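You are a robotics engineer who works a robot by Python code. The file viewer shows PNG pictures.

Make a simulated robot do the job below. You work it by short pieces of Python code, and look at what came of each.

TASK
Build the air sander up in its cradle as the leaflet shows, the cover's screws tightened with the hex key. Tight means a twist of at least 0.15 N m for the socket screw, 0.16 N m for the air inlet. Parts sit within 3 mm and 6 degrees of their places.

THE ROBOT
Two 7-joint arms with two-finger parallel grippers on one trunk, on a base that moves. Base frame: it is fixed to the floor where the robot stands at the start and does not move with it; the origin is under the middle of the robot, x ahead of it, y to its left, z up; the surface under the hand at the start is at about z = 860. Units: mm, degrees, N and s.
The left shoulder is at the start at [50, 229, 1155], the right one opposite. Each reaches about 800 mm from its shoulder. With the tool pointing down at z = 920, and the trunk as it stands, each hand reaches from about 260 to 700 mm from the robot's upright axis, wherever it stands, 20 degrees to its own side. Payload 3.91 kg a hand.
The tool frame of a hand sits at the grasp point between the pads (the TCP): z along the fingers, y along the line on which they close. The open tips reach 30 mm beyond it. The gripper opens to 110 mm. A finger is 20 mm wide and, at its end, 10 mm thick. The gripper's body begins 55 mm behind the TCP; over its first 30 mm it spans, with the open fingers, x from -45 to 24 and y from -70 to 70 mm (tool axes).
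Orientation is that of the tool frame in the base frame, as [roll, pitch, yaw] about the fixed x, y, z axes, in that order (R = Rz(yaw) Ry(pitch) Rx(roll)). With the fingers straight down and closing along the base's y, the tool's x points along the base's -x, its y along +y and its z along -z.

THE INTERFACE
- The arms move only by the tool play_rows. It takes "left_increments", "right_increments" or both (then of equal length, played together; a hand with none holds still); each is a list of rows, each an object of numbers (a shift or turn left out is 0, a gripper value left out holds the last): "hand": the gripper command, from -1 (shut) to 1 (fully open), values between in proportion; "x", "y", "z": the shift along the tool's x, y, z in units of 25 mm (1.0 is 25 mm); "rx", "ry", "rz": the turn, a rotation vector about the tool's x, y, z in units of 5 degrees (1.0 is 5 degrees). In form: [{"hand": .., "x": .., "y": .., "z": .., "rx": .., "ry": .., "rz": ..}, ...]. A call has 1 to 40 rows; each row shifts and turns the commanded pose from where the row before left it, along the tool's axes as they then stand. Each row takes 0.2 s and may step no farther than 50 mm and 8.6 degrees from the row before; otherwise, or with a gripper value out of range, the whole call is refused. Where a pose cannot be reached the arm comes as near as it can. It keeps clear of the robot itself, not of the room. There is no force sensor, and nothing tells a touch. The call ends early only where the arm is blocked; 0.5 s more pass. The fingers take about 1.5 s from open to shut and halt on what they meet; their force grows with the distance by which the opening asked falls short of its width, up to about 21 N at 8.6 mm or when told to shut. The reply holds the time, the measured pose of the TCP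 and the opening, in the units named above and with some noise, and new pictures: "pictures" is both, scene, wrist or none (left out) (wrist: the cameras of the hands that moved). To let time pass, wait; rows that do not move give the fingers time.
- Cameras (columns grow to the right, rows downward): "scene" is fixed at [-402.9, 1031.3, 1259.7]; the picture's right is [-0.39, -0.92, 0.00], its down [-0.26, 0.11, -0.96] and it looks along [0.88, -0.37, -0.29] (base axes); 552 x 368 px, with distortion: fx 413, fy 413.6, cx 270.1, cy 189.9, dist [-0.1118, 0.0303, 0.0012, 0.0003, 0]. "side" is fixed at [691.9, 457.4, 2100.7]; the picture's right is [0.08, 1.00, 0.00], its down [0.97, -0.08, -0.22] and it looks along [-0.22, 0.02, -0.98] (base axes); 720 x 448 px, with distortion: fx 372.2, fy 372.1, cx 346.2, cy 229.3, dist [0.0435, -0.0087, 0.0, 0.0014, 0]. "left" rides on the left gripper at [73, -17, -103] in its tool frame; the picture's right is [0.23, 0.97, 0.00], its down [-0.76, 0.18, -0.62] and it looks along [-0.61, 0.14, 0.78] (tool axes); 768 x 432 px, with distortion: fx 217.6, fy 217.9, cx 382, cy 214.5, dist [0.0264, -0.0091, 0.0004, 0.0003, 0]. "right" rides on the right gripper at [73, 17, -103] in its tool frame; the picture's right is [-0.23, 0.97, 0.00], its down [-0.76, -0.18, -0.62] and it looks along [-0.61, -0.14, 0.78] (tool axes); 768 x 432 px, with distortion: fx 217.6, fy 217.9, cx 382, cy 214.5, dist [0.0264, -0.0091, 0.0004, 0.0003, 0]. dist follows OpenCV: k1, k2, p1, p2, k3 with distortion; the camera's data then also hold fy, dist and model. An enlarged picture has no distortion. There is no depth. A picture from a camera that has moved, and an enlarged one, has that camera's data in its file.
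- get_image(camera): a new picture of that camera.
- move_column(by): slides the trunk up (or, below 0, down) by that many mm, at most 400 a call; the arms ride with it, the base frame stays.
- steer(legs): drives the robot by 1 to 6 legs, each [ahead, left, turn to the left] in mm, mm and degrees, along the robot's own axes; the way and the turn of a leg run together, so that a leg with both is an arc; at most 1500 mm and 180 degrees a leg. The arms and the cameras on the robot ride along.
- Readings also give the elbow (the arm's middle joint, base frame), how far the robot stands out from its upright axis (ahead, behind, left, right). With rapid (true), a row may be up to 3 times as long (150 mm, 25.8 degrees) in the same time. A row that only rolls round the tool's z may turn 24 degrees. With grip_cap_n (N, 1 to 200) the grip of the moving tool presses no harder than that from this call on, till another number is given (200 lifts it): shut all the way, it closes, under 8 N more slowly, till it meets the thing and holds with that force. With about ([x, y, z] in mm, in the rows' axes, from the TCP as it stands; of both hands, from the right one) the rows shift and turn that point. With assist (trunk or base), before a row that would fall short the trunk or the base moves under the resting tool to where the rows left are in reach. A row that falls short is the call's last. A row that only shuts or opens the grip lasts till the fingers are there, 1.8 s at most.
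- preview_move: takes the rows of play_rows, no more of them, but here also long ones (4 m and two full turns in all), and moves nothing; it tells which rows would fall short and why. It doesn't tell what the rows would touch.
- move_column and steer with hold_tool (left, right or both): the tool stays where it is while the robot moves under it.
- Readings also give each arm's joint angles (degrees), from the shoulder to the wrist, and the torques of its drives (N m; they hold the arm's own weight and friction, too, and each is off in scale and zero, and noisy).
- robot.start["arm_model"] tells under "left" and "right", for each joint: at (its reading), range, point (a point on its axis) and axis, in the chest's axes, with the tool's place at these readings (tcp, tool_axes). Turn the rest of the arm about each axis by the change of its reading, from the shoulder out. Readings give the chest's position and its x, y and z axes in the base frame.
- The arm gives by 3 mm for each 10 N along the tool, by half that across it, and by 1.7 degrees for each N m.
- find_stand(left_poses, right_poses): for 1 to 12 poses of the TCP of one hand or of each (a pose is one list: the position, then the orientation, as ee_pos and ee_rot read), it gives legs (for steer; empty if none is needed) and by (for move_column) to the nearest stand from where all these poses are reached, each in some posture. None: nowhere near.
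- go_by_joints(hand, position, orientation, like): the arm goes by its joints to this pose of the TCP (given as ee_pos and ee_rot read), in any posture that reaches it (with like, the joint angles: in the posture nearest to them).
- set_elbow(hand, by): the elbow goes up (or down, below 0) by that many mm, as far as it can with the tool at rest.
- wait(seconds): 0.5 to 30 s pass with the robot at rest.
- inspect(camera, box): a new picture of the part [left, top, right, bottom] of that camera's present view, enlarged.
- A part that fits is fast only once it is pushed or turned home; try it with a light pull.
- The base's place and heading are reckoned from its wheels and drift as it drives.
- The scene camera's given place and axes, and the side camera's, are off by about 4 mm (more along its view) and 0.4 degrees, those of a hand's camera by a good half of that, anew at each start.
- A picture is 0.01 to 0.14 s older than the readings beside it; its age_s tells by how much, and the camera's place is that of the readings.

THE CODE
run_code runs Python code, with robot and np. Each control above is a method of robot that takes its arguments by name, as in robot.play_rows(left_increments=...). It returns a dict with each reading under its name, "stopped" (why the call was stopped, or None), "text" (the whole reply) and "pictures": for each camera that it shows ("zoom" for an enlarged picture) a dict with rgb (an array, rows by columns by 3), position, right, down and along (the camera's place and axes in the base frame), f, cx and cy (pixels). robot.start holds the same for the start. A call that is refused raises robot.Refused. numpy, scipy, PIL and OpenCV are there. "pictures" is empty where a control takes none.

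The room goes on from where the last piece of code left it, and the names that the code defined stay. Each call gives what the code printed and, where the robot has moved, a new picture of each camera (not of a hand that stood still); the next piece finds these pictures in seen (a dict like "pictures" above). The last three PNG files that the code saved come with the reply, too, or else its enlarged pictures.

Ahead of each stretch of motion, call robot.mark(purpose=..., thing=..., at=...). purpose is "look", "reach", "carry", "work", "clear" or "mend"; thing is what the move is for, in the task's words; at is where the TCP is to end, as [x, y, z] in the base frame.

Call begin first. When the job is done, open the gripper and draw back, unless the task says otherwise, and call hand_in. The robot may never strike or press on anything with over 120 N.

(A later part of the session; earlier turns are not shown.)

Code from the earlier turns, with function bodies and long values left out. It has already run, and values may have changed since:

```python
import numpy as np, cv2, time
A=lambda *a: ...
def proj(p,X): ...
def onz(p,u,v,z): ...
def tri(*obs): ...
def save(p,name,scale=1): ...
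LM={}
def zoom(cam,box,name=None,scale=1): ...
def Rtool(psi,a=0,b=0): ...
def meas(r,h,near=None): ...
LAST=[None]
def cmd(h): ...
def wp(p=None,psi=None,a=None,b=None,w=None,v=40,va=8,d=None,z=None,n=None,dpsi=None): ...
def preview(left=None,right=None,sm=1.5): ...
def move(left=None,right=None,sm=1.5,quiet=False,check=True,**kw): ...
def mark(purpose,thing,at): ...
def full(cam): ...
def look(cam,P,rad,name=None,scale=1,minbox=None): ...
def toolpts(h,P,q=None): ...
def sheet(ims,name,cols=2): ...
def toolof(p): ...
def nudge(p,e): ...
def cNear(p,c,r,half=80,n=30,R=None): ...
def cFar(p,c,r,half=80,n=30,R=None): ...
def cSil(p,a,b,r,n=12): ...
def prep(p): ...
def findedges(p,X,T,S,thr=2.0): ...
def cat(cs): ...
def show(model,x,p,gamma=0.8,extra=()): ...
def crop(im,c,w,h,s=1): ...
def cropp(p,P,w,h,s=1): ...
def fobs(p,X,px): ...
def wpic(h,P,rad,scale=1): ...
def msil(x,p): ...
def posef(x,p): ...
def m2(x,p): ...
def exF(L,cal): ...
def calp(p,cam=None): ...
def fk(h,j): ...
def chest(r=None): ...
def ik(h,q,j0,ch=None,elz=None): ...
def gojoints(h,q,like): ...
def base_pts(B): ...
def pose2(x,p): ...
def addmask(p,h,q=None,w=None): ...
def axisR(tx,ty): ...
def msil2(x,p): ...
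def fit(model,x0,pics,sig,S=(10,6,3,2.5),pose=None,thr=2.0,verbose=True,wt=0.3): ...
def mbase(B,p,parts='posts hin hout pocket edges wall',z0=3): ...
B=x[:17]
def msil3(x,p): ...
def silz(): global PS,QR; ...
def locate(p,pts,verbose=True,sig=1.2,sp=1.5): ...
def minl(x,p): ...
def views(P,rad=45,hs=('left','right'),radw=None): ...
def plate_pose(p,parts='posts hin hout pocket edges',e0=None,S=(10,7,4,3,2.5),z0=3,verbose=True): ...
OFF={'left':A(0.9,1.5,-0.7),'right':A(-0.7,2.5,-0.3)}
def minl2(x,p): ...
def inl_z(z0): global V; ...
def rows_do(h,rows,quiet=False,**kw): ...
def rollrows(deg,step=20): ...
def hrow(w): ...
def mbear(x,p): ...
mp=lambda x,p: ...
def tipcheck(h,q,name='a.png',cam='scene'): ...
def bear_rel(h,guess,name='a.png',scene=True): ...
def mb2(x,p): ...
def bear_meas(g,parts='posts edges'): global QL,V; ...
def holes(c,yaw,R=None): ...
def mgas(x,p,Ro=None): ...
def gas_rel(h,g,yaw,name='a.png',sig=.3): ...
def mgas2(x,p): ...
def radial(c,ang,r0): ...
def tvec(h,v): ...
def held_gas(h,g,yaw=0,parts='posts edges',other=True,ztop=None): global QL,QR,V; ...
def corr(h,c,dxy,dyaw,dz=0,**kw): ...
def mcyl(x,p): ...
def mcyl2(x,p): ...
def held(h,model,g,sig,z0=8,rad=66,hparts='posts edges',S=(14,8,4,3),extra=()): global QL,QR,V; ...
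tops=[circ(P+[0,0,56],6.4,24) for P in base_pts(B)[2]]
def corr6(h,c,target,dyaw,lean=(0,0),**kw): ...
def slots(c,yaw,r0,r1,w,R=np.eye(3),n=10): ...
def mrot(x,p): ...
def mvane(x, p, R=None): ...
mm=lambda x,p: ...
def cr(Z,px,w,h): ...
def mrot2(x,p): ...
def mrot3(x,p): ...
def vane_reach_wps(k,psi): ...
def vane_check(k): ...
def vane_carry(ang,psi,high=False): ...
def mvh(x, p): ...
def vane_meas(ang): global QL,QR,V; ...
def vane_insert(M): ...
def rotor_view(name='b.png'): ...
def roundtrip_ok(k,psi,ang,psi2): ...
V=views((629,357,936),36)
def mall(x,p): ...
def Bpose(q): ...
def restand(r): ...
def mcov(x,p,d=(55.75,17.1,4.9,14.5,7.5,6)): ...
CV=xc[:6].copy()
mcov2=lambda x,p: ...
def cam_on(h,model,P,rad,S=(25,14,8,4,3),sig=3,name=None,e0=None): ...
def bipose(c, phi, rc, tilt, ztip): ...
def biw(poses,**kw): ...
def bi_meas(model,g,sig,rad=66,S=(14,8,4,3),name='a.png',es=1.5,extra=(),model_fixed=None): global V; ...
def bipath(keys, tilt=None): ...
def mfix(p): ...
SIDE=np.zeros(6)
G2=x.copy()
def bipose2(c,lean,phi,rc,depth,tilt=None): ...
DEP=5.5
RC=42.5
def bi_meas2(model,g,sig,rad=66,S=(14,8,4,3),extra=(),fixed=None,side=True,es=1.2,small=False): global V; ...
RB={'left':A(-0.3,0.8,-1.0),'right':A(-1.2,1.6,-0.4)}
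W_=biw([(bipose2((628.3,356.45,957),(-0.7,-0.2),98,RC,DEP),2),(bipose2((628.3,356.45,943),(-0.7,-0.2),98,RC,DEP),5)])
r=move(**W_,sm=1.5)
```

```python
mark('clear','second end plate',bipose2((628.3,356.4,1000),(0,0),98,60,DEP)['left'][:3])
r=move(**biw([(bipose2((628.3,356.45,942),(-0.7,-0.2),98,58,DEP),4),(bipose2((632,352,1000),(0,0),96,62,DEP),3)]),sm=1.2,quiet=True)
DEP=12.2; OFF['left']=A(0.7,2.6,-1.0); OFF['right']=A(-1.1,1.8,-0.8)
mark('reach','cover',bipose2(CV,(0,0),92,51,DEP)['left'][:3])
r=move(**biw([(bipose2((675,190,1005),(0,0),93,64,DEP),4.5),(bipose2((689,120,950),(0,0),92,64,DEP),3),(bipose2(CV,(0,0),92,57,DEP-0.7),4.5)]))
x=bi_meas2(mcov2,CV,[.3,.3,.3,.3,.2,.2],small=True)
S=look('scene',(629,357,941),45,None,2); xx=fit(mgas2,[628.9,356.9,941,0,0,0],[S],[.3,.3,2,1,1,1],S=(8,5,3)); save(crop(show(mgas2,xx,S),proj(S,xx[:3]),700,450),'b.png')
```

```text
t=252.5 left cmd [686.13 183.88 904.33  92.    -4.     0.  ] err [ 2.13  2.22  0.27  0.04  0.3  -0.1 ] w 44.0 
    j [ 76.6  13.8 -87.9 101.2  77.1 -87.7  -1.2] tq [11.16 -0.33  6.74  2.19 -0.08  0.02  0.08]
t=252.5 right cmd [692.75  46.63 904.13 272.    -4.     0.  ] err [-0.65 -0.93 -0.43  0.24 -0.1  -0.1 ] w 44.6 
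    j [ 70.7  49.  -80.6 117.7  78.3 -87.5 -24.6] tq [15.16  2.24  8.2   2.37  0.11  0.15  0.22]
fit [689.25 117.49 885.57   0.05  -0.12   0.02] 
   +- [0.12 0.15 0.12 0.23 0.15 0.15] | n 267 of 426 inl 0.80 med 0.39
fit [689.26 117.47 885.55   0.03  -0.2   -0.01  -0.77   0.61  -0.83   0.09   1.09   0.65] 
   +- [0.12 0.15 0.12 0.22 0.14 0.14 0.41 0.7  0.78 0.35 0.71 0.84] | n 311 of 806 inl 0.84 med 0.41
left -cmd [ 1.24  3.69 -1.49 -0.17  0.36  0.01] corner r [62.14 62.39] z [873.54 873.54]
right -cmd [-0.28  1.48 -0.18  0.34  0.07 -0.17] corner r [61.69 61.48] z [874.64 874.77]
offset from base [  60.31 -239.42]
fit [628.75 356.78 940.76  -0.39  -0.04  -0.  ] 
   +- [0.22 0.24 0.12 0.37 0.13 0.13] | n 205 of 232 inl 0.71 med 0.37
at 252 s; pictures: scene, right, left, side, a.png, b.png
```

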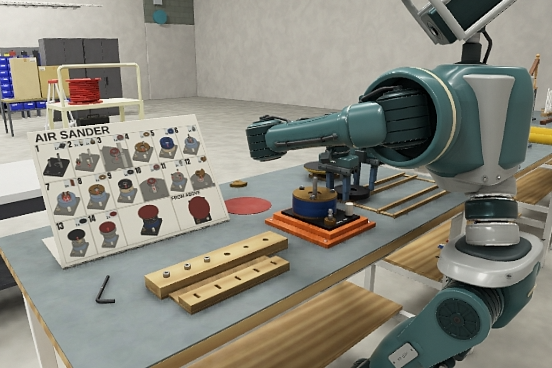

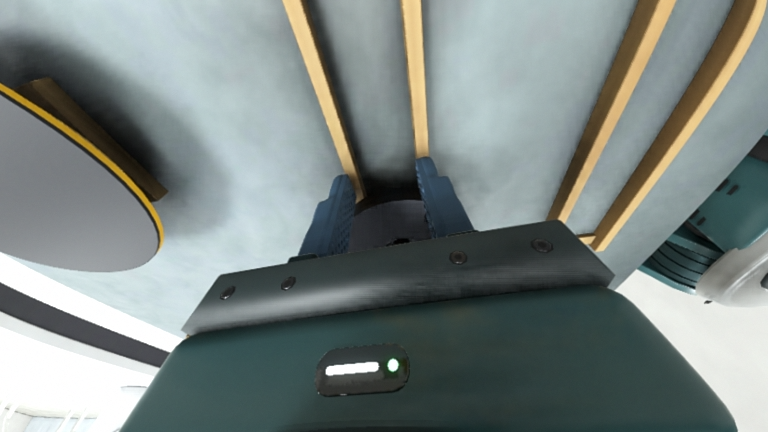

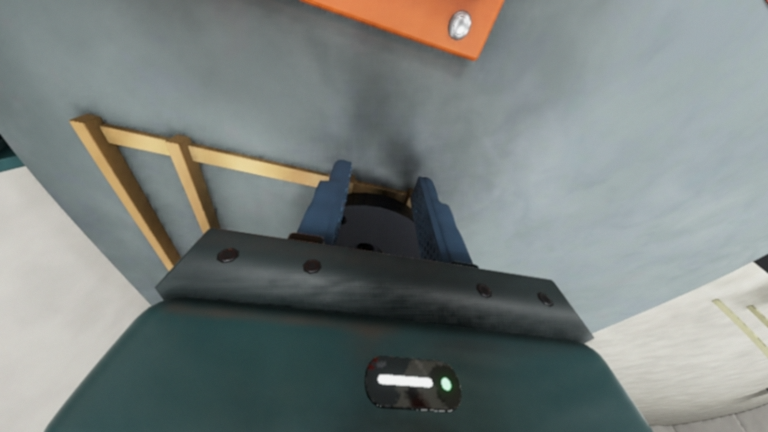

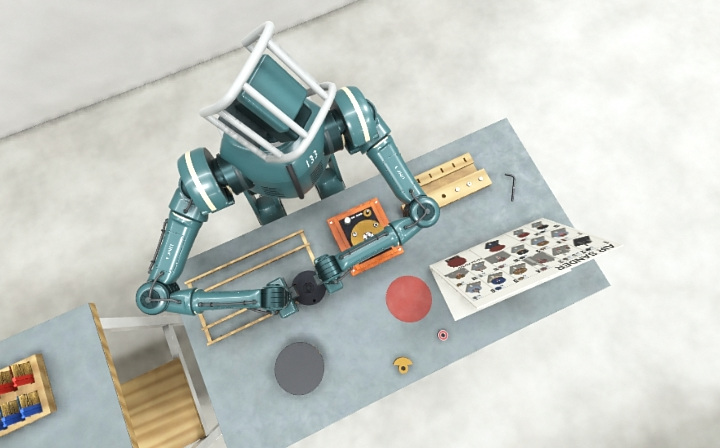

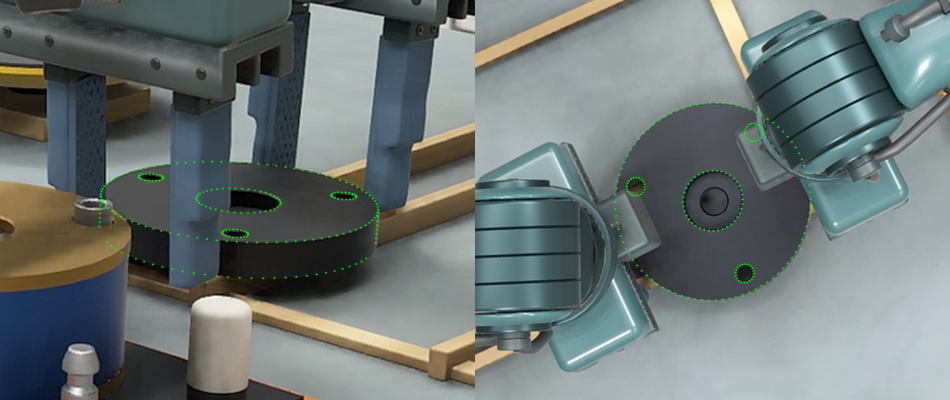

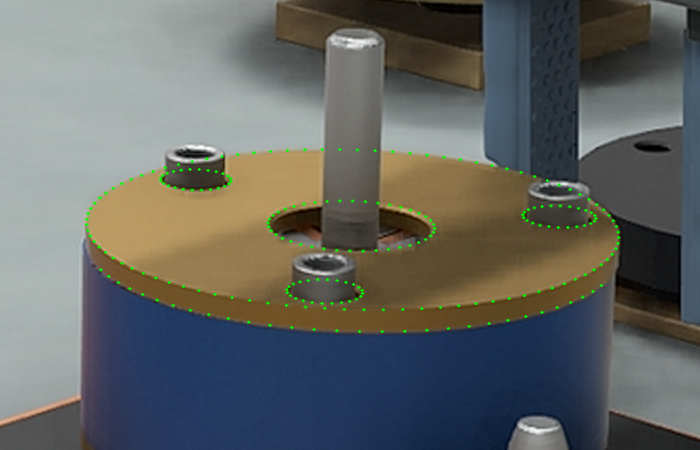

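```python
OFF['left']=A(1.1,3.3,-1.3); OFF['right']=A(-0.6,1.6,-0.5)
r=move(**biw([(bipose2(CV,(0,0),92,52,DEP),2),(bipose2(CV,(0,0),92,RC,DEP),4)]),sm=1)
mark('carry','cover',bipose2((B[0],B[1],956),(0,0),92,RC,DEP)['left'][:3])
r=move(**biw([(bipose2(CV[:3]+[0,0,12],(0,0),92,RC,DEP),2.5),(bipose2((676,175,988),(0,0),92,RC,DEP),13),(bipose2((660,230,1007),(0,0),92,RC,DEP),7),(bipose2((628.4,356.3,1005),(0,0),92,RC,DEP),15)]),sm=2.5)
x=bi_meas2(mcov2,A(B[0],B[1],1002.5,0,0,0),[2,2,2,2,1,1],extra=tops)
```

```text
t=254.1 left cmd [686.24 168.69 903.93  92.    -4.     0.  ] err [ 2.76  8.98 -0.53  0.04  1.8  -0.1 ] w 44.4 
    j [ 76.7  11.4 -88.1  99.   77.1 -88.9  -0.9] tq [ 9.47 -7.33  9.36  2.99 -0.28  3.98  0.25]
t=254.1 right cmd [691.75  61.32 903.13 272.    -4.     0.  ] err [ 1.57 -7.67  0.57 -0.16  1.5  -0.2 ] w 44.6 
    j [ 71.   47.  -81.  117.4  77.4 -89.2 -22.6] tq [15.23 -6.83  9.52  4.86  1.56  5.5   0.3 ]
t=262.5 left cmd [ 625.4   407.54 1023.33   92.     -4.      0.  ] err [ 1.73  8.04 -0.53  0.14  2.   -0.  ] w 44.5 
    j [  81.7   59.3  -70.   133.5   96.3 -100.2  -13.7] tq [ 8.26 -5.13  7.55  1.74  1.14  4.33  0.19]
t=262.5 right cmd [ 630.9   300.16 1022.53  272.     -4.      0.  ] err [ 1.08 -8.91 -1.73  0.34  2.1  -0.3 ] w 45.3 
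    j [  86.2    2.   -78.3  102.5   88.7 -100.1    7.9] tq [17.33 -6.9  12.83  0.44 -0.82  6.52  0.38]
fit [ 628.71  355.6  1003.01   -0.06   -0.16   -0.51] 
   +- [0.16 0.22 0.11 0.49 0.15 0.17] | n 180 of 426 inl 0.84 med 0.34
fit [ 628.74  355.52 1003.01    0.02   -0.18   -0.54   -0.54    1.09   -1.04    0.06    0.15   -0.07] 
   +- [0.16 0.21 0.11 0.38 0.15 0.16 0.35 0.65 0.81 0.36 0.68 0.91] | n 234 of 806 inl 0.84 med 0.37
left -cmd [ 1.46  9.65 -2.63  0.08  1.94  0.08] corner r [55.17 55.42] z [991.1  991.04]
right -cmd [ 0.2  -6.62 -2.33  0.41  1.91 -0.31] corner r [55.58 55.92] z [990.46 990.7 ]
offset from base [-0.21 -1.36]
at 263 s; pictures: scene, right, left, side, a.png
```

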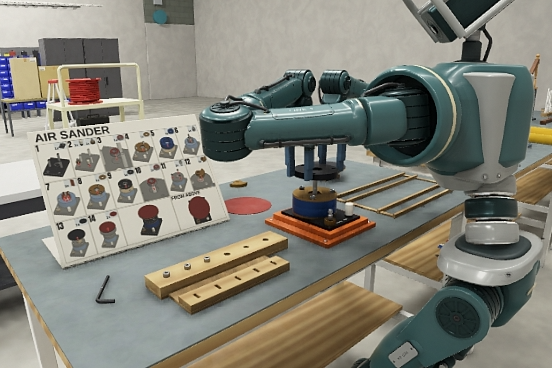

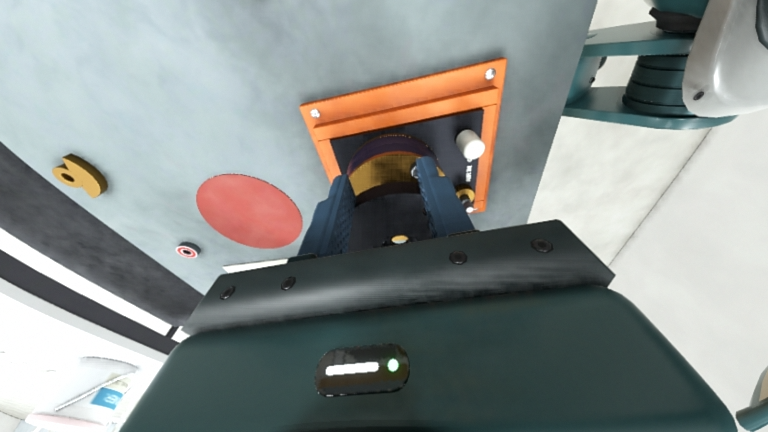

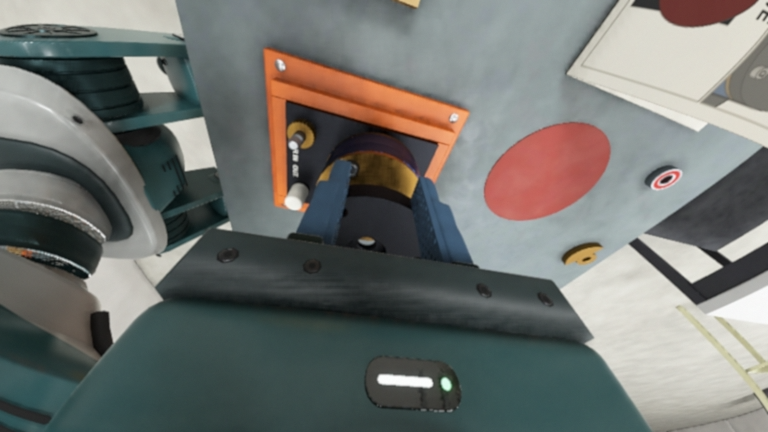

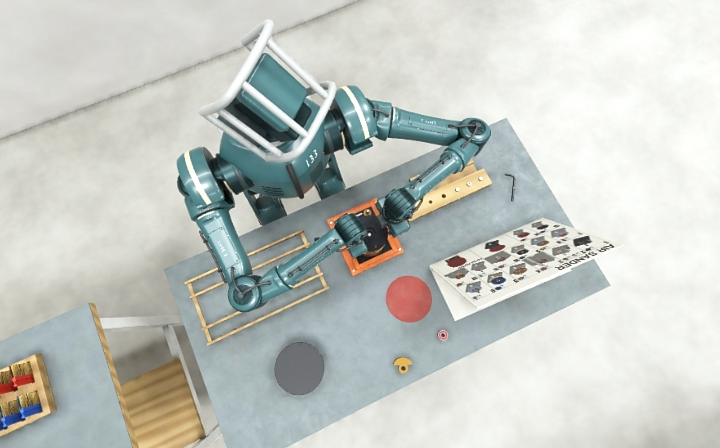

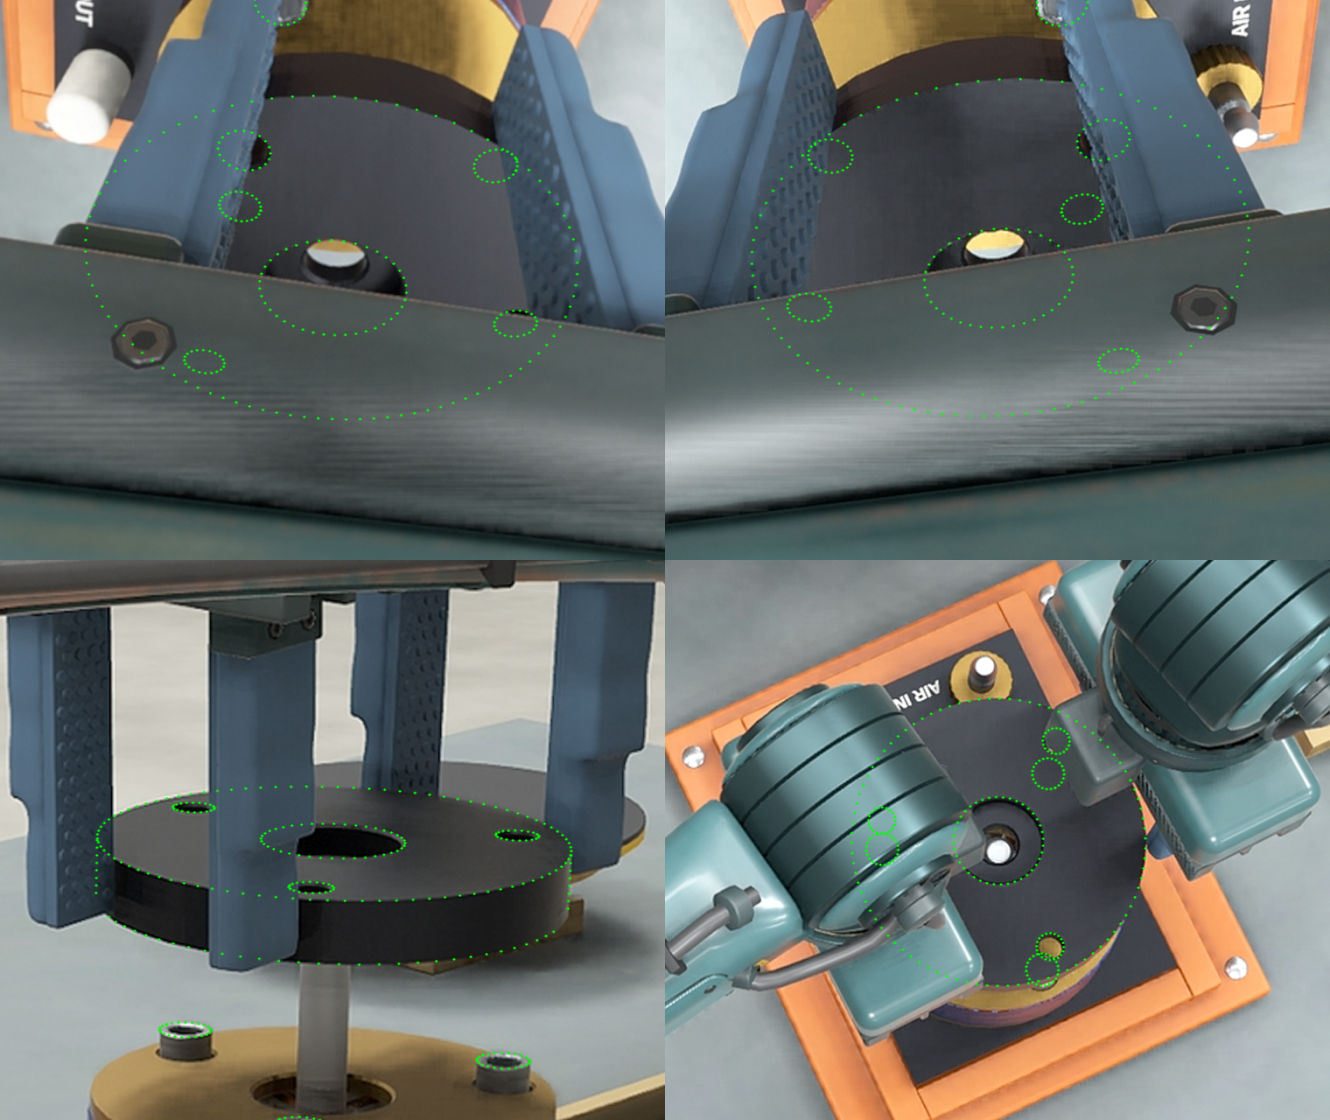

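```python
mark('carry','cover',(628.9,400,985))
LN=(0.2,0.5); CC=(628.6,357.65)
move(**biw([(bipose2((*CC,1003),LN,92,RC,DEP),2),(bipose2((*CC,967),LN,92,RC,DEP),6)]),sm=1.5)
x=bi_meas2(mcov2,A(B[0],B[1],965,0,0,0),[2,2,2,2,1,1],extra=tops,small=False); print(x)
```

```text
t=265.0 left cmd [625.65 409.03 984.86  92.02  -4.49   0.22] err [ 2.37  9.09 -0.06  0.02  1.99 -0.12] w 44.5 
    j [ 76.2  60.9 -72.9 134.3  89.5 -95.9 -15.7] tq [ 7.84 -4.88  7.5   3.36  1.25  4.12  0.23]
t=265.0 right cmd [631.16 301.67 985.   271.99  -3.51  -0.22] err [ 0.43 -6.99 -1.6   0.15  2.01 -0.28] w 45.3 
    j [ 82.8   1.8 -82.2 102.4  84.7 -97.4   7.7] tq [16.52 -6.3  13.    0.76 -0.79  6.44  0.43]
fit [628.72 358.14 965.11  -0.09  -0.09  -0.19] 
   +- [0.16 0.21 0.12 0.47 0.15 0.19] | n 169 of 426 inl 0.92 med 0.32
fit [628.71 358.14 965.12  -0.15  -0.1   -0.2   -0.55   1.05  -1.19   0.28   0.2   -0.15] 
   +- [0.16 0.2  0.11 0.39 0.15 0.18 0.37 0.64 0.75 0.38 0.66 0.88] | n 226 of 806 inl 0.87 med 0.33
left -cmd [ 1.53 10.9  -2.54 -0.13  1.94 -0.06] corner r [55.   55.34] z [952.85 952.73]
right -cmd [-0.32 -5.76 -1.52  0.15  2.15 -0.15] corner r [56.16 56.47] z [953.57 953.87]
offset from base [-0.23  1.26]
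[628.71 358.14 965.12  -0.15  -0.1   -0.2 ]
at 265 s; pictures: scene, right, left, side, a.png
```

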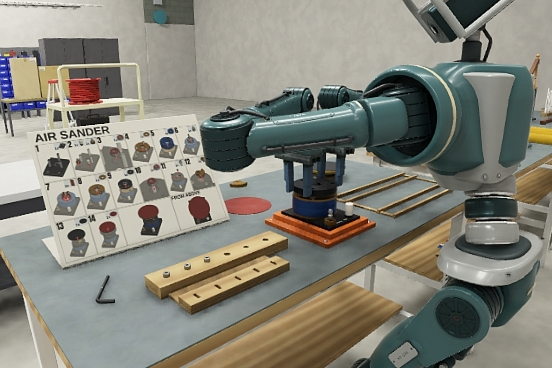

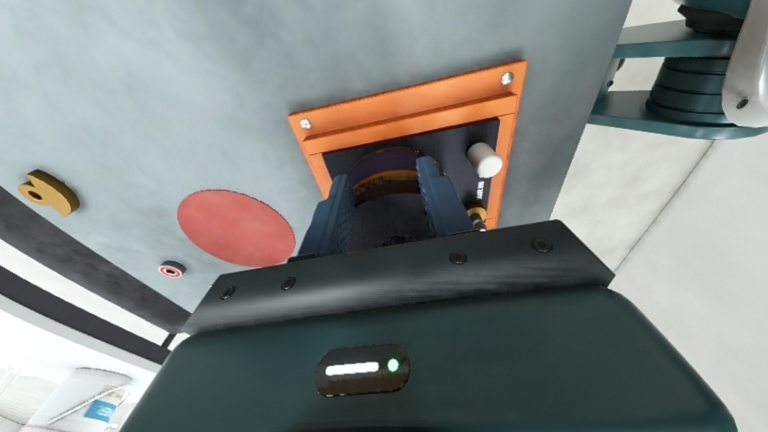

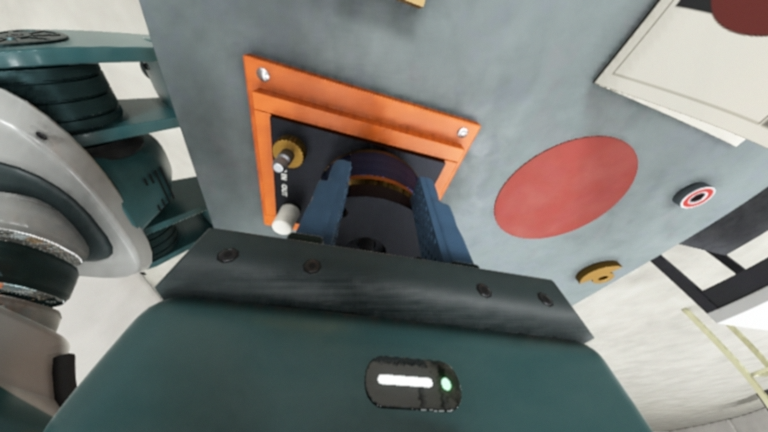

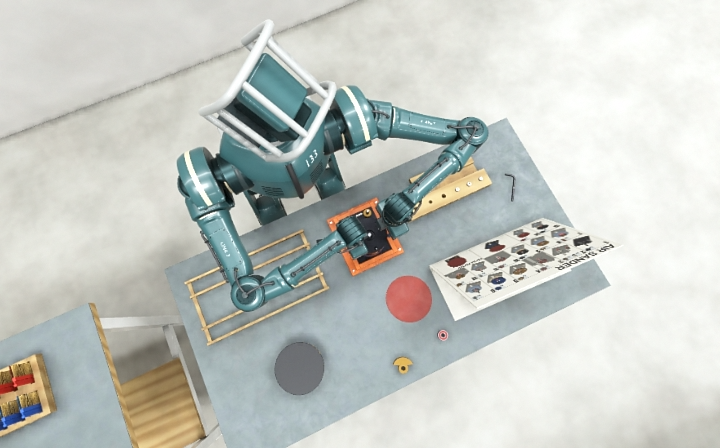

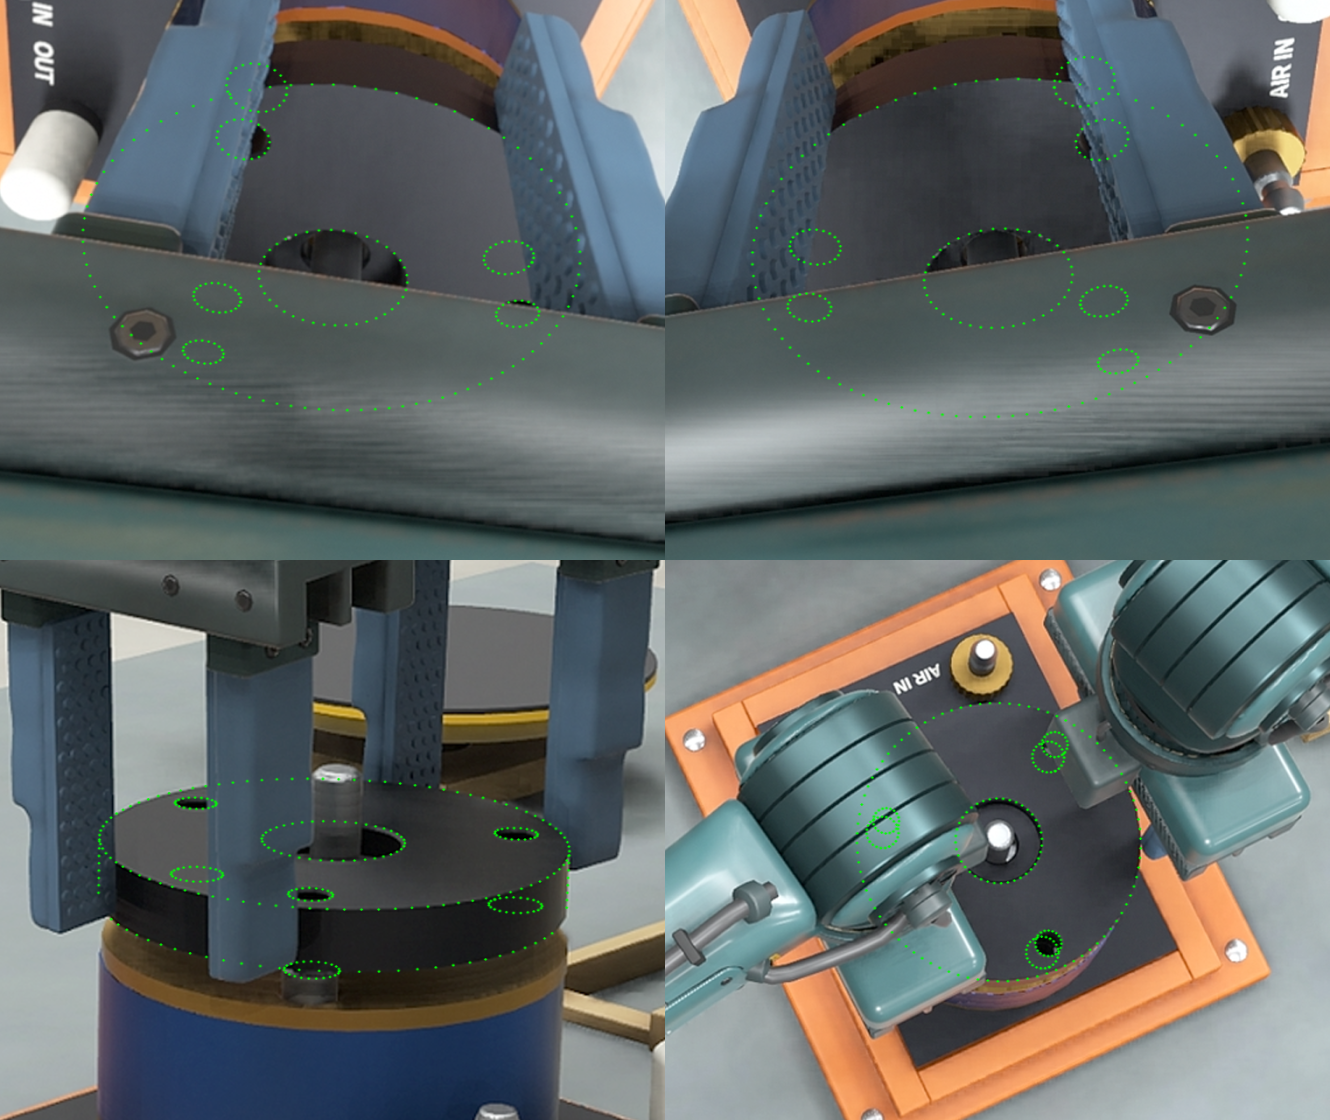

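```python
CC=(628.75,356.65); LN=(0.25,0.6)
move(**biw([(bipose2((*CC,965.5),LN,92,RC,DEP),2),(bipose2((*CC,956.0),LN,92,RC,DEP),5)]),sm=1.0)
x=bi_meas2(mcov2,A(B[0],B[1],956,0,0,0),[2,2,2,2,1,1],extra=tops,small=True); print(x)
```

```text
t=266.7 left cmd [625.82 408.06 973.77  92.02  -4.59   0.27] err [ 1.84  9.03  1.03 -0.08  1.99 -0.17] w 44.7 
    j [ 74.9  60.8 -73.7 134.2  87.7 -94.8 -15.8] tq [ 6.85 -5.07  6.88  3.62  1.22  4.28  0.19]
t=266.7 right cmd [631.33 300.7  974.09 271.98  -3.41  -0.27] err [-0.11 -8.   -0.29  0.16  1.91 -0.23] w 45.4 
    j [ 81.9   2.2 -83.1 102.5  83.6 -96.6   7.4] tq [14.63 -8.2  12.27  0.46 -0.94  6.94  0.5 ]
fit [628.71 357.02 955.76  -0.22  -0.04  -0.04] 
   +- [0.16 0.23 0.11 0.49 0.15 0.18] | n 171 of 426 inl 0.94 med 0.23
fit [628.72 357.   955.76  -0.24  -0.03  -0.05  -0.86   0.66  -0.89   0.29   0.17  -0.21] 
   +- [0.15 0.21 0.11 0.41 0.15 0.17 0.36 0.65 0.75 0.37 0.65 0.86] | n 234 of 806 inl 0.89 med 0.28
left -cmd [ 1.38 10.78 -0.77 -0.01  2.1  -0.29] corner r [55.02 55.56] z [943.45 943.46]
right -cmd [-0.48 -5.93  0.02  0.16  1.88 -0.25] corner r [56.06 56.45] z [944.18 944.59]
offset from base [-0.23  0.11]
[628.72 357.   955.76  -0.24  -0.03  -0.05]
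at 267 s; pictures: scene, right, left, side, a.png
```

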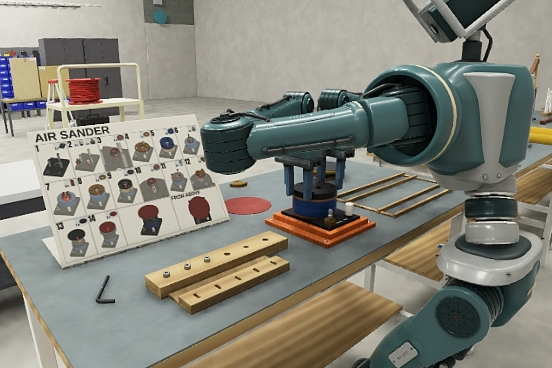

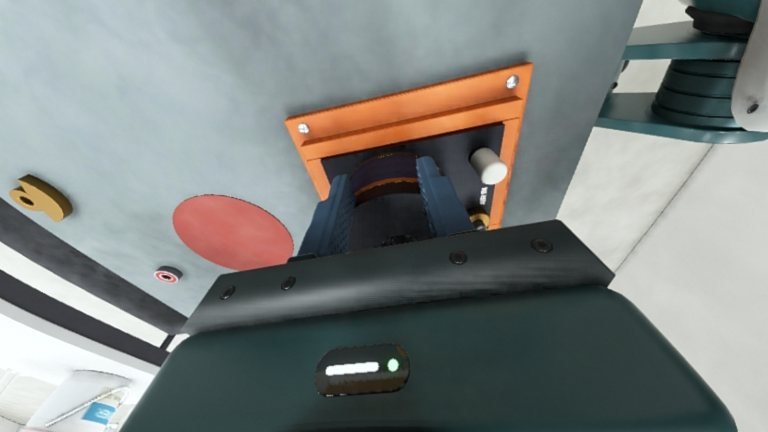

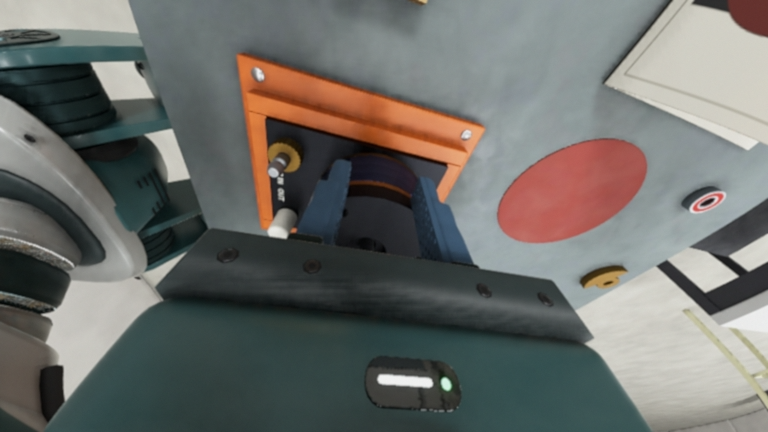

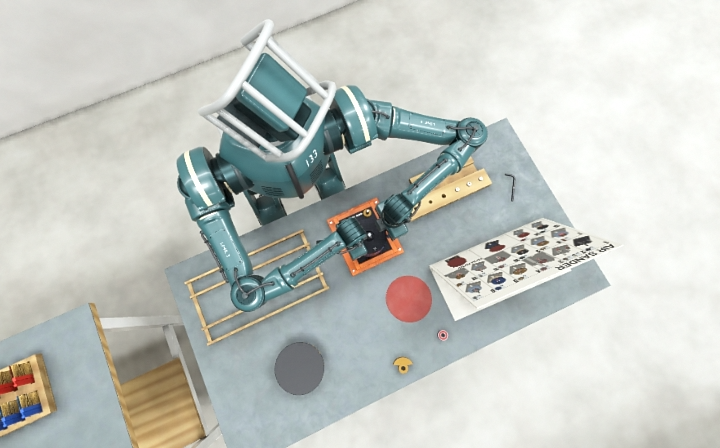

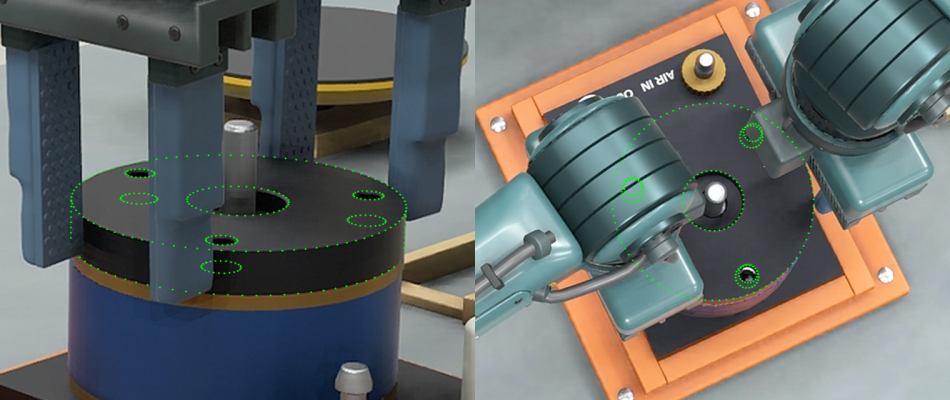

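```python
import inspect as _i
pb=look('side',(997,442,865),45,None,1); pc=look('side',(1035,285,865),60,None,1); pk=look('side',(667,895,862),80,None,1)
sb=look('scene',(997,442,865),45,None,1); sc=look('scene',(1035,285,865),60,None,1); sk=look('scene',(667,895,862),80,None,1)
print([p['rgb'].shape for p in (pb,pc,pk,sb,sc,sk)])
sheet([cv2.resize(p['rgb'],(600,int(600*p['rgb'].shape[0]/p['rgb'].shape[1]))) for p in (pb,pc,pk,sb,sc,sk)],'a.png',3)
print(SIDE, LM)
```

```text
[(450, 720, 3), (450, 720, 3), (450, 720, 3), (372, 552, 3), (372, 552, 3), (372, 552, 3)]
[0. 0. 0. 0. 0. 0.] {'b1': array([727.52, 542.49, 869.07]), 'cFL': array([689.56, 416.48, 890.39]), 'cNL': array([529.74, 416.57, 890.73]), 'cNR': array([529.78, 297.06, 890.56]), 'cv': array([688.65, 117.29, 885.94]), 'cva': array([663.34, 153.93, 885.38]), 'cvb': array([663.4 ,  80.36, 885.38]), 'cvc': array([734.04, 117.37, 885.89]), 'cw': array([1035.8 ,  284.28,  871.07]), 'cy1': array([ 503.58, -136.03,  910.57]), 'cy2': array([ 503.48, -209.78,  909.98]), 'cy3': array([ 573.98, -172.79,  910.41]), 'g1': array([528.83, 117.39, 876.17]), 'g1a': array([503.68, 154.11, 875.68]), 'g1b': array([503.71,  80.39, 875.27]), 'g1c': array([574.49, 117.28, 875.35]), 'g2': array([905.42, 209.13, 863.35]), 'g2a': array([889.91, 251.22, 863.68]), 'g2b': array([871.38, 179.74, 863.95]), 'g2c': array([949.25, 198.03, 863.95]), 'hin': array([547.16, 392.92, 890.73]), 'hout': array([547.4 , 320.95, 890.83]), 'inl': array([599.24, 656.44, 918.86]), 'pA': array([603.26, 393.76, 946.64]), 'pB': array([603.22, 320.21, 946.77]), 'pC': array([673.81, 357.07, 946.73]), 'pocket': array([628.86, 357.04, 891.08]), 'rkA': array([569.13, 826.04, 883.19]), 'rkB': array([628.26, 826.43, 883.64]), 'rkC': array([494.09, 810.86, 877.36]),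 'rot': array([598.86, 551.79, 968.98]), 's1': array([598.78, 706.45, 891.16]), 's2': array([598.55, 751.32, 891.3 ]), 's3': array([598.79, 796.12, 891.07]), 'sFR': array([698.89, 272.22, 872.77]), 'sNL': array([519.26, 441.8 , 871.77]), 'sNR': array([519.18, 271.61, 871.71]), 'sFL': array([698.98, 441.84, 871.96]), 'rkD': array([494.99, 581.91, 877.58]), 'rkE': array([534.78, 582.07, 877.56])}
at 267 s; pictures: a.png
```

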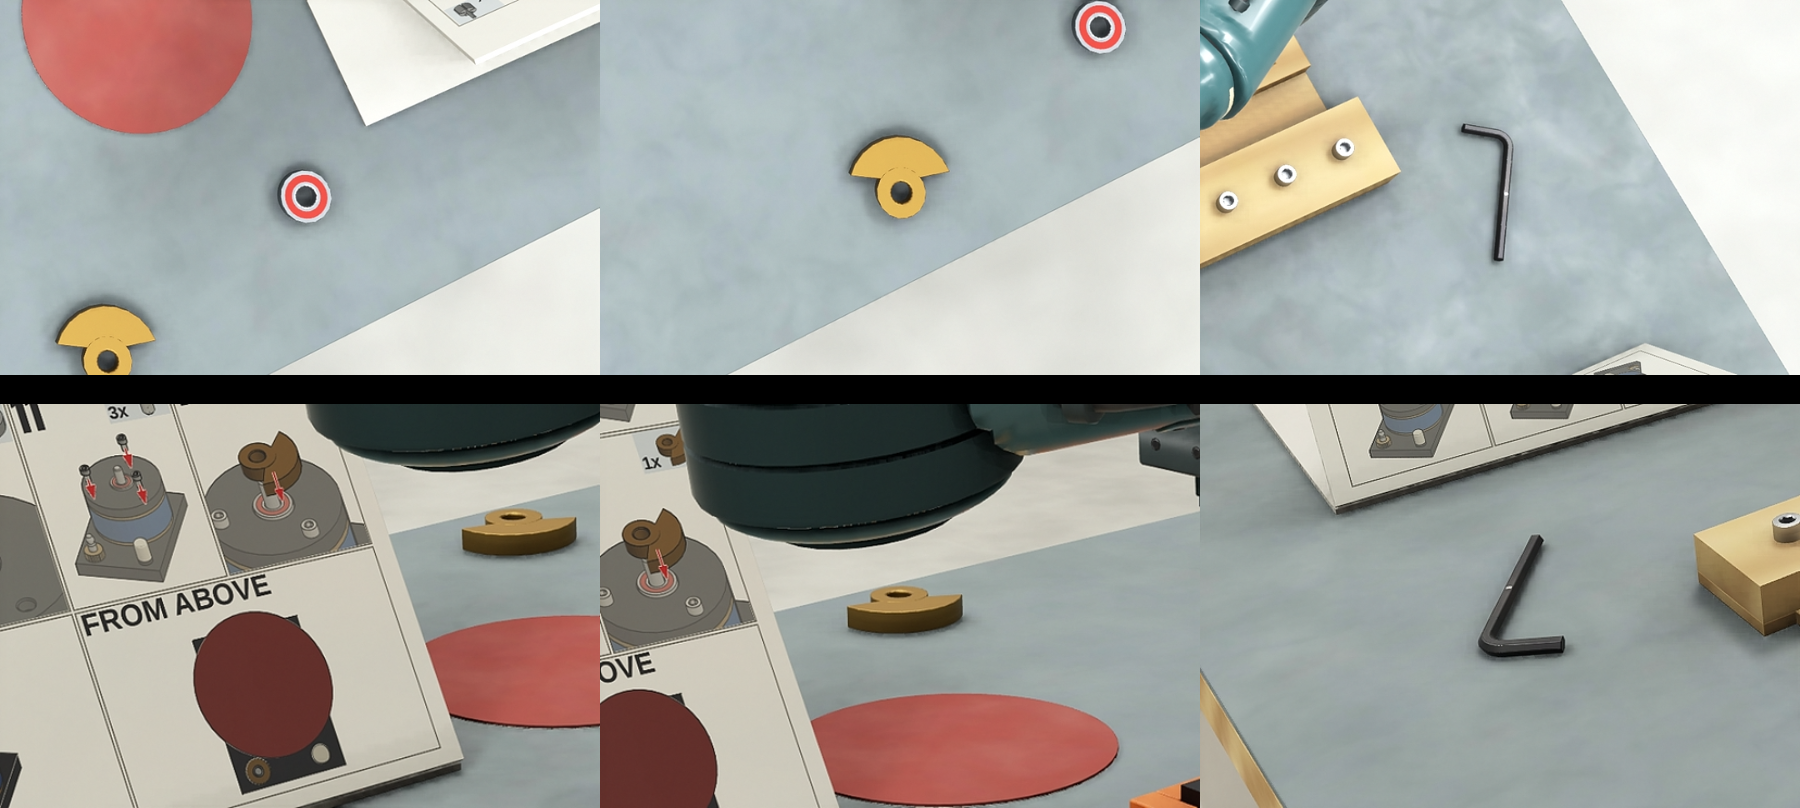

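```python
k=720/600
print('rear bottom',onz(pb,367*k,125*k,859))
fs=full('scene'); fd=full('side')
zs=zoom('scene',[150,90,242,151]); save(zs,'b.png')
print('ridge',tri((pb,475*k,62*k),(fs,195,114)))
print('front bottom',onz(sb,462*552/600,(765-404)*552/600,859))
print('bearing',onz(pb,306*k,196*k,869),'cw hole',onz(pc,301.5*k,192*k,871),'fan tips',onz(pc,252*k,177*k,871),onz(pc,348*k,171*k,871),'fan far',onz(pc,298*k,137*k,871),'hub far',onz(pc,303*k,218*k,871))
print('key',onz(pk,263*k,128*k,862),onz(pk,308*k,137*k,862),onz(pk,298.5*k,261*k,862))
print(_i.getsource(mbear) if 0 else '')
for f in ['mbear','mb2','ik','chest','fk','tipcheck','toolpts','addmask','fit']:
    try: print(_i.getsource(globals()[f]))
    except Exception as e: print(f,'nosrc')
```

```text
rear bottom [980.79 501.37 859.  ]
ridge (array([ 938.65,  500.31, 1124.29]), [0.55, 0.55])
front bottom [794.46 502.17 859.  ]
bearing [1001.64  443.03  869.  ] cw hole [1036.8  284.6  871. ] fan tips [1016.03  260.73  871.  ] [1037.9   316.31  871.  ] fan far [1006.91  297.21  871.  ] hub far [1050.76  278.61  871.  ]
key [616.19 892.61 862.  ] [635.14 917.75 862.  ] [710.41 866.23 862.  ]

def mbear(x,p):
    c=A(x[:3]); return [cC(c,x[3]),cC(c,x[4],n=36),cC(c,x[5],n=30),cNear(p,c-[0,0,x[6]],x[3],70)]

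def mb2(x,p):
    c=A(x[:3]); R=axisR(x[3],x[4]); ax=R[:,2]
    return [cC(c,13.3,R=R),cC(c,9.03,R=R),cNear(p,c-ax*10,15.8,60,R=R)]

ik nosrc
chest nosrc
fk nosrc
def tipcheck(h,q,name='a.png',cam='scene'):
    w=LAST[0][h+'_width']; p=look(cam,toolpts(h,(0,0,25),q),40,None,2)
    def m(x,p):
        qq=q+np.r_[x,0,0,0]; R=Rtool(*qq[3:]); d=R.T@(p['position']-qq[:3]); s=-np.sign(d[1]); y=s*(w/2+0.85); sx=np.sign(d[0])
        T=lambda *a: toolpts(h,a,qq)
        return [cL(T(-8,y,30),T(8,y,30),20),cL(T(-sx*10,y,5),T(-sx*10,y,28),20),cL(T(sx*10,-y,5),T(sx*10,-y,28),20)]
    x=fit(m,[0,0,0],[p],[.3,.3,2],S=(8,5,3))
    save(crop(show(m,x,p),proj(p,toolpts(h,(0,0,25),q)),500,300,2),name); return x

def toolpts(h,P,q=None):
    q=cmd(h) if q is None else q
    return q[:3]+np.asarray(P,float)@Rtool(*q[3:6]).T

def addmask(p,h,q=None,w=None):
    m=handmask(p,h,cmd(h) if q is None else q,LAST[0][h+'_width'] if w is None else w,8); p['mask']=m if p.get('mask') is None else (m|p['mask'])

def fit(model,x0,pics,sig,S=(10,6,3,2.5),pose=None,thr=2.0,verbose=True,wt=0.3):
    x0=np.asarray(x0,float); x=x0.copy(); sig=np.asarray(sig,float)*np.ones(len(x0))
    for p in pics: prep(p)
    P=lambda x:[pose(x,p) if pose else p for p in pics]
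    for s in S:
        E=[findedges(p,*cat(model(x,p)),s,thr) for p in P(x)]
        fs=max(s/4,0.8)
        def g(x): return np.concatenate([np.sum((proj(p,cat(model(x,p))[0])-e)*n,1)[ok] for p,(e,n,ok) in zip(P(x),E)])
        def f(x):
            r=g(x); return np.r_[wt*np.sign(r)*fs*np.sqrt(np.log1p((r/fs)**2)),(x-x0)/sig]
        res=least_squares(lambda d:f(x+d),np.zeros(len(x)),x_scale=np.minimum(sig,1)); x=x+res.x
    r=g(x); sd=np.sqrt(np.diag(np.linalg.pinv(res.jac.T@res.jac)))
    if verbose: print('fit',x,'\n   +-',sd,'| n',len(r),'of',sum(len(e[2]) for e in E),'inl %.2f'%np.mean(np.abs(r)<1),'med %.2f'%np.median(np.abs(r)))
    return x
at 267 s; pictures: b.png
```

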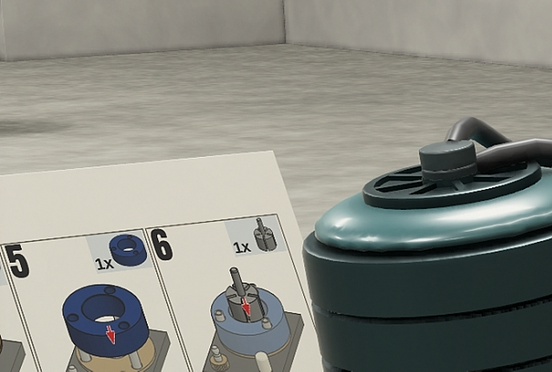

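```python
r=LAST[0]; print([k for k in r.keys()])
j=A(r['left_joints'] if 'left_joints' in r else r[[k for k in r if 'left' in k and 'joint' in k][0]])
print(fk('left',j)); print(chest()); print(ik('left',cmd('left'),j))
am=robot.start['arm_model']['left']; print(am)
```

```text
['stopped', 'text', 'time', 'left_ee_pos', 'left_ee_rot', 'left_width', 'left_joint angles', 'left_joint torques', 'left_elbow', 'right_ee_pos', 'right_ee_rot', 'right_width', 'right_joint angles', 'right_joint torques', 'right_elbow', "left joints allow a turn about the tool's z of", "right joints allow a turn about the tool's z of", 'trunk travel left (down, up)', 'robot x, y, heading', 'stands out', 'chest position', 'chest axes', 'pictures']
(array([[-0.03,  1.  , -0.  ],
       [ 1.  ,  0.03, -0.05],
       [-0.05, -0.  , -1.  ]]), array([ 323.81,  204.3 , -191.3 ]), array([[ 50.  , 164.6 ,   0.  ],
       [ 50.  , 229.  ,   0.  ],
       [ 93.8 , 310.2 , -11.86],
       [213.66, 490.22, -38.36],
       [261.87, 405.57, -27.29],
       [323.97, 212.92,  -1.49],
       [323.89, 210.4 , -56.44]]))
(array([[ 1., -0., -0.],
       [ 0.,  1., -0.],
       [ 0.,  0.,  1.]]), array([ 304.86,  212.23, 1165.7 ]))
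(array([ 74.33,  60.36, -73.38, 134.61,  88.04, -93.09, -15.08]), np.float64(2.484376655401938e-06), array([ 518.96,  701.66, 1125.47]))
{'at': [21.68, 112.88, -5.26, 117.4, 117.08, -95.21, 23.15], 'range': [[-66.0, 170.0], [-23.0, 147.0], [-147.0, 147.0], [2.0, 144.0], [-164.0, 164.0], [-115.0, 115.0], [-172.0, 172.0]], 'point': [[50.0, 164.6, 0.0], [50.0, 229.0, 0.0], [36.6, 314.7, 33.6], [24.6, 515.3, 117.8], [118.7, 494.3, 135.6], [305.5, 414.3, 154.1], [305.5, 414.3, 99.1]], 'axis': [[0.0, -1.0, 0.0], [0.9293, 0.0, 0.3694], [0.1436, -0.9213, -0.3613], [0.2538, 0.3872, -0.8864], [-0.9153, 0.3924, -0.0907], [-0.394, -0.9191, -0.0007], [-0.0002, -0.0007, 1.0]], 'slides': [False, False, False, False, False, False, False], 'tcp': [305.5, 414.4, -35.9], 'tool_axes': [[-1.0, 0.0008, -0.0002], [0.0008, 1.0, 0.0007], [0.0002, 0.0007, -1.0]]}
at 267 s; pictures: none, as the robot has not moved
```

```python
def seg(a,b,n=40): return A(a)+np.linspace(0,1,n)[:,None]*(A(b)-A(a))
LEAF=np.vstack([np.vstack([seg((792,v,859),(939,v,1126)),seg((945,v,1126),(983,v,859))]) for v in np.arange(500,1001,20)])
def dbox(P,lo,hi): return np.linalg.norm(np.maximum(np.maximum(A(lo)-P,P-A(hi)),0),axis=1).min()
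def dcap(P,a,b):
    t=np.clip((P-a)@(b-a)/((b-a)@(b-a)),0,1); return np.linalg.norm(P-a-t[:,None]*(b-a),axis=1).min()
def clear(h,q,w,P=LEAF,el=None):
    R=Rtool(*q[3:6]); L=(P-q[:3])@R; s=-1 if h=='left' else 1
    out=dict(fing=dbox(L,(-10,-w/2-16,-55),(10,w/2+16,30)),body=dbox(L,(-45,-70,-125),(30,70,-55)),cam=dbox(L,(30,s*17-35,-135),(100,s*17+35,-80)),wrist=dcap(L,A(0,0,-135),A(0,0,-200))-68)
    if el is not None: out['arm']=dcap(P,q[:3]-190*R[:,2],el)-58
    return {k:round(float(v)) for k,v in out.items()}
def JJ(h): return A(LAST[0][h+'_joint angles'])
b2=A(1001.6,443,869)
def bgrasp(b,psi,t,depth=5.0,xc=8.5):
    R=Rtool(psi,-t,0); return np.r_[b-A(0,0,depth)-R@A(xc,0,30),psi,-t,0]
ch=chest(); ch=(ch[0],ch[1]-A(0,0,12))
sh=ch[1]+ch[0]@A(50,229,0)
for psi in (200,215,225,235,245,255):
    for t in (25,30,35,40,45):
        q=bgrasp(b2,psi,t); R=Rtool(*q[3:]); wr=q[:3]-190*R[:,2]
        print(psi,t,'dist',round(np.linalg.norm(wr-sh)),clear('left',q,42))
```

```text
200 25 dist 574 {'fing': 23, 'body': 0, 'cam': 72, 'wrist': 12}
200 30 dist 560 {'fing': 23, 'body': 0, 'cam': 78, 'wrist': 20}
200 35 dist 547 {'fing': 23, 'body': 0, 'cam': 82, 'wrist': 26}
200 40 dist 535 {'fing': 23, 'body': 3, 'cam': 85, 'wrist': 29}
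200 45 dist 525 {'fing': 23, 'body': 11, 'cam': 87, 'wrist': 32}
215 25 dist 586 {'fing': 21, 'body': 0, 'cam': 86, 'wrist': 25}
215 30 dist 574 {'fing': 21, 'body': 3, 'cam': 93, 'wrist': 34}
215 35 dist 563 {'fing': 22, 'body': 11, 'cam': 100, 'wrist': 44}
215 40 dist 554 {'fing': 22, 'body': 19, 'cam': 106, 'wrist': 54}
215 45 dist 547 {'fing': 22, 'body': 28, 'cam': 112, 'wrist': 60}
225 25 dist 596 {'fing': 20, 'body': 5, 'cam': 95, 'wrist': 33}
225 30 dist 587 {'fing': 20, 'body': 13, 'cam': 102, 'wrist': 43}
225 35 dist 579 {'fing': 21, 'body': 21, 'cam': 109, 'wrist': 53}
225 40 dist 572 {'fing': 22, 'body': 30, 'cam': 115, 'wrist': 63}
225 45 dist 566 {'fing': 22, 'body': 39, 'cam': 121, 'wrist': 73}
235 25 dist 608 {'fing': 22, 'body': 15, 'cam': 103, 'wrist': 40}
235 30 dist 602 {'fing': 23, 'body': 24, 'cam': 110, 'wrist': 51}
235 35 dist 596 {'fing': 23, 'body': 32, 'cam': 117, 'wrist': 61}
235 40 dist 592 {'fing': 24, 'body': 41, 'cam': 123, 'wrist': 72}
235 45 dist 588 {'fing': 25, 'body': 50, 'cam': 129, 'wrist': 82}
245 25 dist 622 {'fing': 27, 'body': 25, 'cam': 110, 'wrist': 46}
245 30 dist 618 {'fing': 28, 'body': 34, 'cam': 117, 'wrist': 57}
245 35 dist 615 {'fing': 28, 'body': 42, 'cam': 124, 'wrist': 68}
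245 40 dist 613 {'fing': 29, 'body': 51, 'cam': 131, 'wrist': 79}
245 45 dist 613 {'fing': 30, 'body': 60, 'cam': 136, 'wrist': 90}
255 25 dist 636 {'fing': 33, 'body': 34, 'cam': 116, 'wrist': 52}
255 30 dist 635 {'fing': 34, 'body': 43, 'cam': 124, 'wrist': 63}
255 35 dist 635 {'fing': 35, 'body': 51, 'cam': 131, 'wrist': 75}
255 40 dist 636 {'fing': 36, 'body': 60, 'cam': 137, 'wrist': 86}
255 45 dist 638 {'fing': 36, 'body': 69, 'cam': 143, 'wrist': 96}
at 267 s; pictures: none, as the robot has not moved
```

```python
pb=look('side',b2,40,None,1.5)
m=lambda x,p:mbear(np.r_[x[:3],15.8,13.3,9.03,10.1],p)[0:3]
b2=fit(m,b2,[pb],[2,2,.1],S=(10,6,4,3))
PSB,TB=230,35
qg=bgrasp(b2,PSB,TB); Rg=Rtool(*qg[3:]); qh=qg.copy(); qh[:3]+=A(0,0,22)-Rg[:,2]*12
print(qg,qh)
rel=bipose2((*CC,957.5),LN,92,57,DEP); up=bipose2((*CC,1005),LN,92,62,DEP)
W=lambda q,h='left',**kw: wp(p=q[:3]-OFF[h],psi=q[3],a=q[4],b=q[5],**kw)
mid=A(800,385,1000,185,-22,0)
pl=[rel['left'],up['left'],mid,qh]
for a_,b_ in zip(pl[1:],pl[2:]):
    for s in np.linspace(0,1,6): 
        q=a_+(b_-a_)*s; print(q.round(),clear('left',q,46))
print(clear('left',qg,44))
L=biw([(rel,3),(up,3)])
Lw=L['left']+[W(mid,w=46),W(qh,w=46)]
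Rw=L['right']+[wp(p=(640,160,1000),psi=200,a=0,b=0)]
pv=preview(left=Lw+[W(qg)],right=Rw); print(pv if isinstance(pv,str) else pv['text'] if isinstance(pv,dict) else pv)
```

```text
fit [1001.51  442.93  869.  ] 
   +- [0.16 0.16 0.1 ] | n 114 of 114 inl 1.00 med 0.14
[994.92 435.09 893.45 230.   -35.     0.  ] [990.5  429.81 925.28 230.   -35.     0.  ]
[ 625.  428. 1023.   92.   -5.    0.] {'fing': 187, 'body': 193, 'cam': 247, 'wrist': 228}
[ 660.  419. 1018.  111.   -8.    0.] {'fing': 160, 'body': 170, 'cam': 229, 'wrist': 202}
[ 695.  411. 1014.  129.  -12.    0.] {'fing': 135, 'body': 143, 'cam': 211, 'wrist': 180}
[ 730.  402. 1009.  148.  -15.    0.] {'fing': 111, 'body': 117, 'cam': 197, 'wrist': 161}
[ 765.  394. 1005.  166.  -19.    0.] {'fing': 93, 'body': 100, 'cam': 184, 'wrist': 147}
[ 800.  385. 1000.  185.  -22.    0.] {'fing': 82, 'body': 92, 'cam': 176, 'wrist': 136}
[ 800.  385. 1000.  185.  -22.    0.] {'fing': 82, 'body': 92, 'cam': 176, 'wrist': 136}
[838. 394. 985. 194. -25.   0.] {'fing': 63, 'body': 63, 'cam': 147, 'wrist': 107}
[876. 403. 970. 203. -27.   0.] {'fing': 59, 'body': 37, 'cam': 124, 'wrist': 82}
[914. 412. 955. 212. -30.   0.] {'fing': 63, 'body': 23, 'cam': 110, 'wrist': 64}
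[952. 421. 940. 221. -32.   0.] {'fing': 44, 'body': 33, 'cam': 112, 'wrist': 59}
[990. 430. 925. 230. -35.   0.] {'fing': 26, 'body': 31, 'cam': 118, 'wrist': 63}
{'fing': 21, 'body': 27, 'cam': 113, 'wrist': 57}
26 rows: every row is in reach
every row is in reach
at 267 s; pictures: scene, side, 842_zoom.png
```

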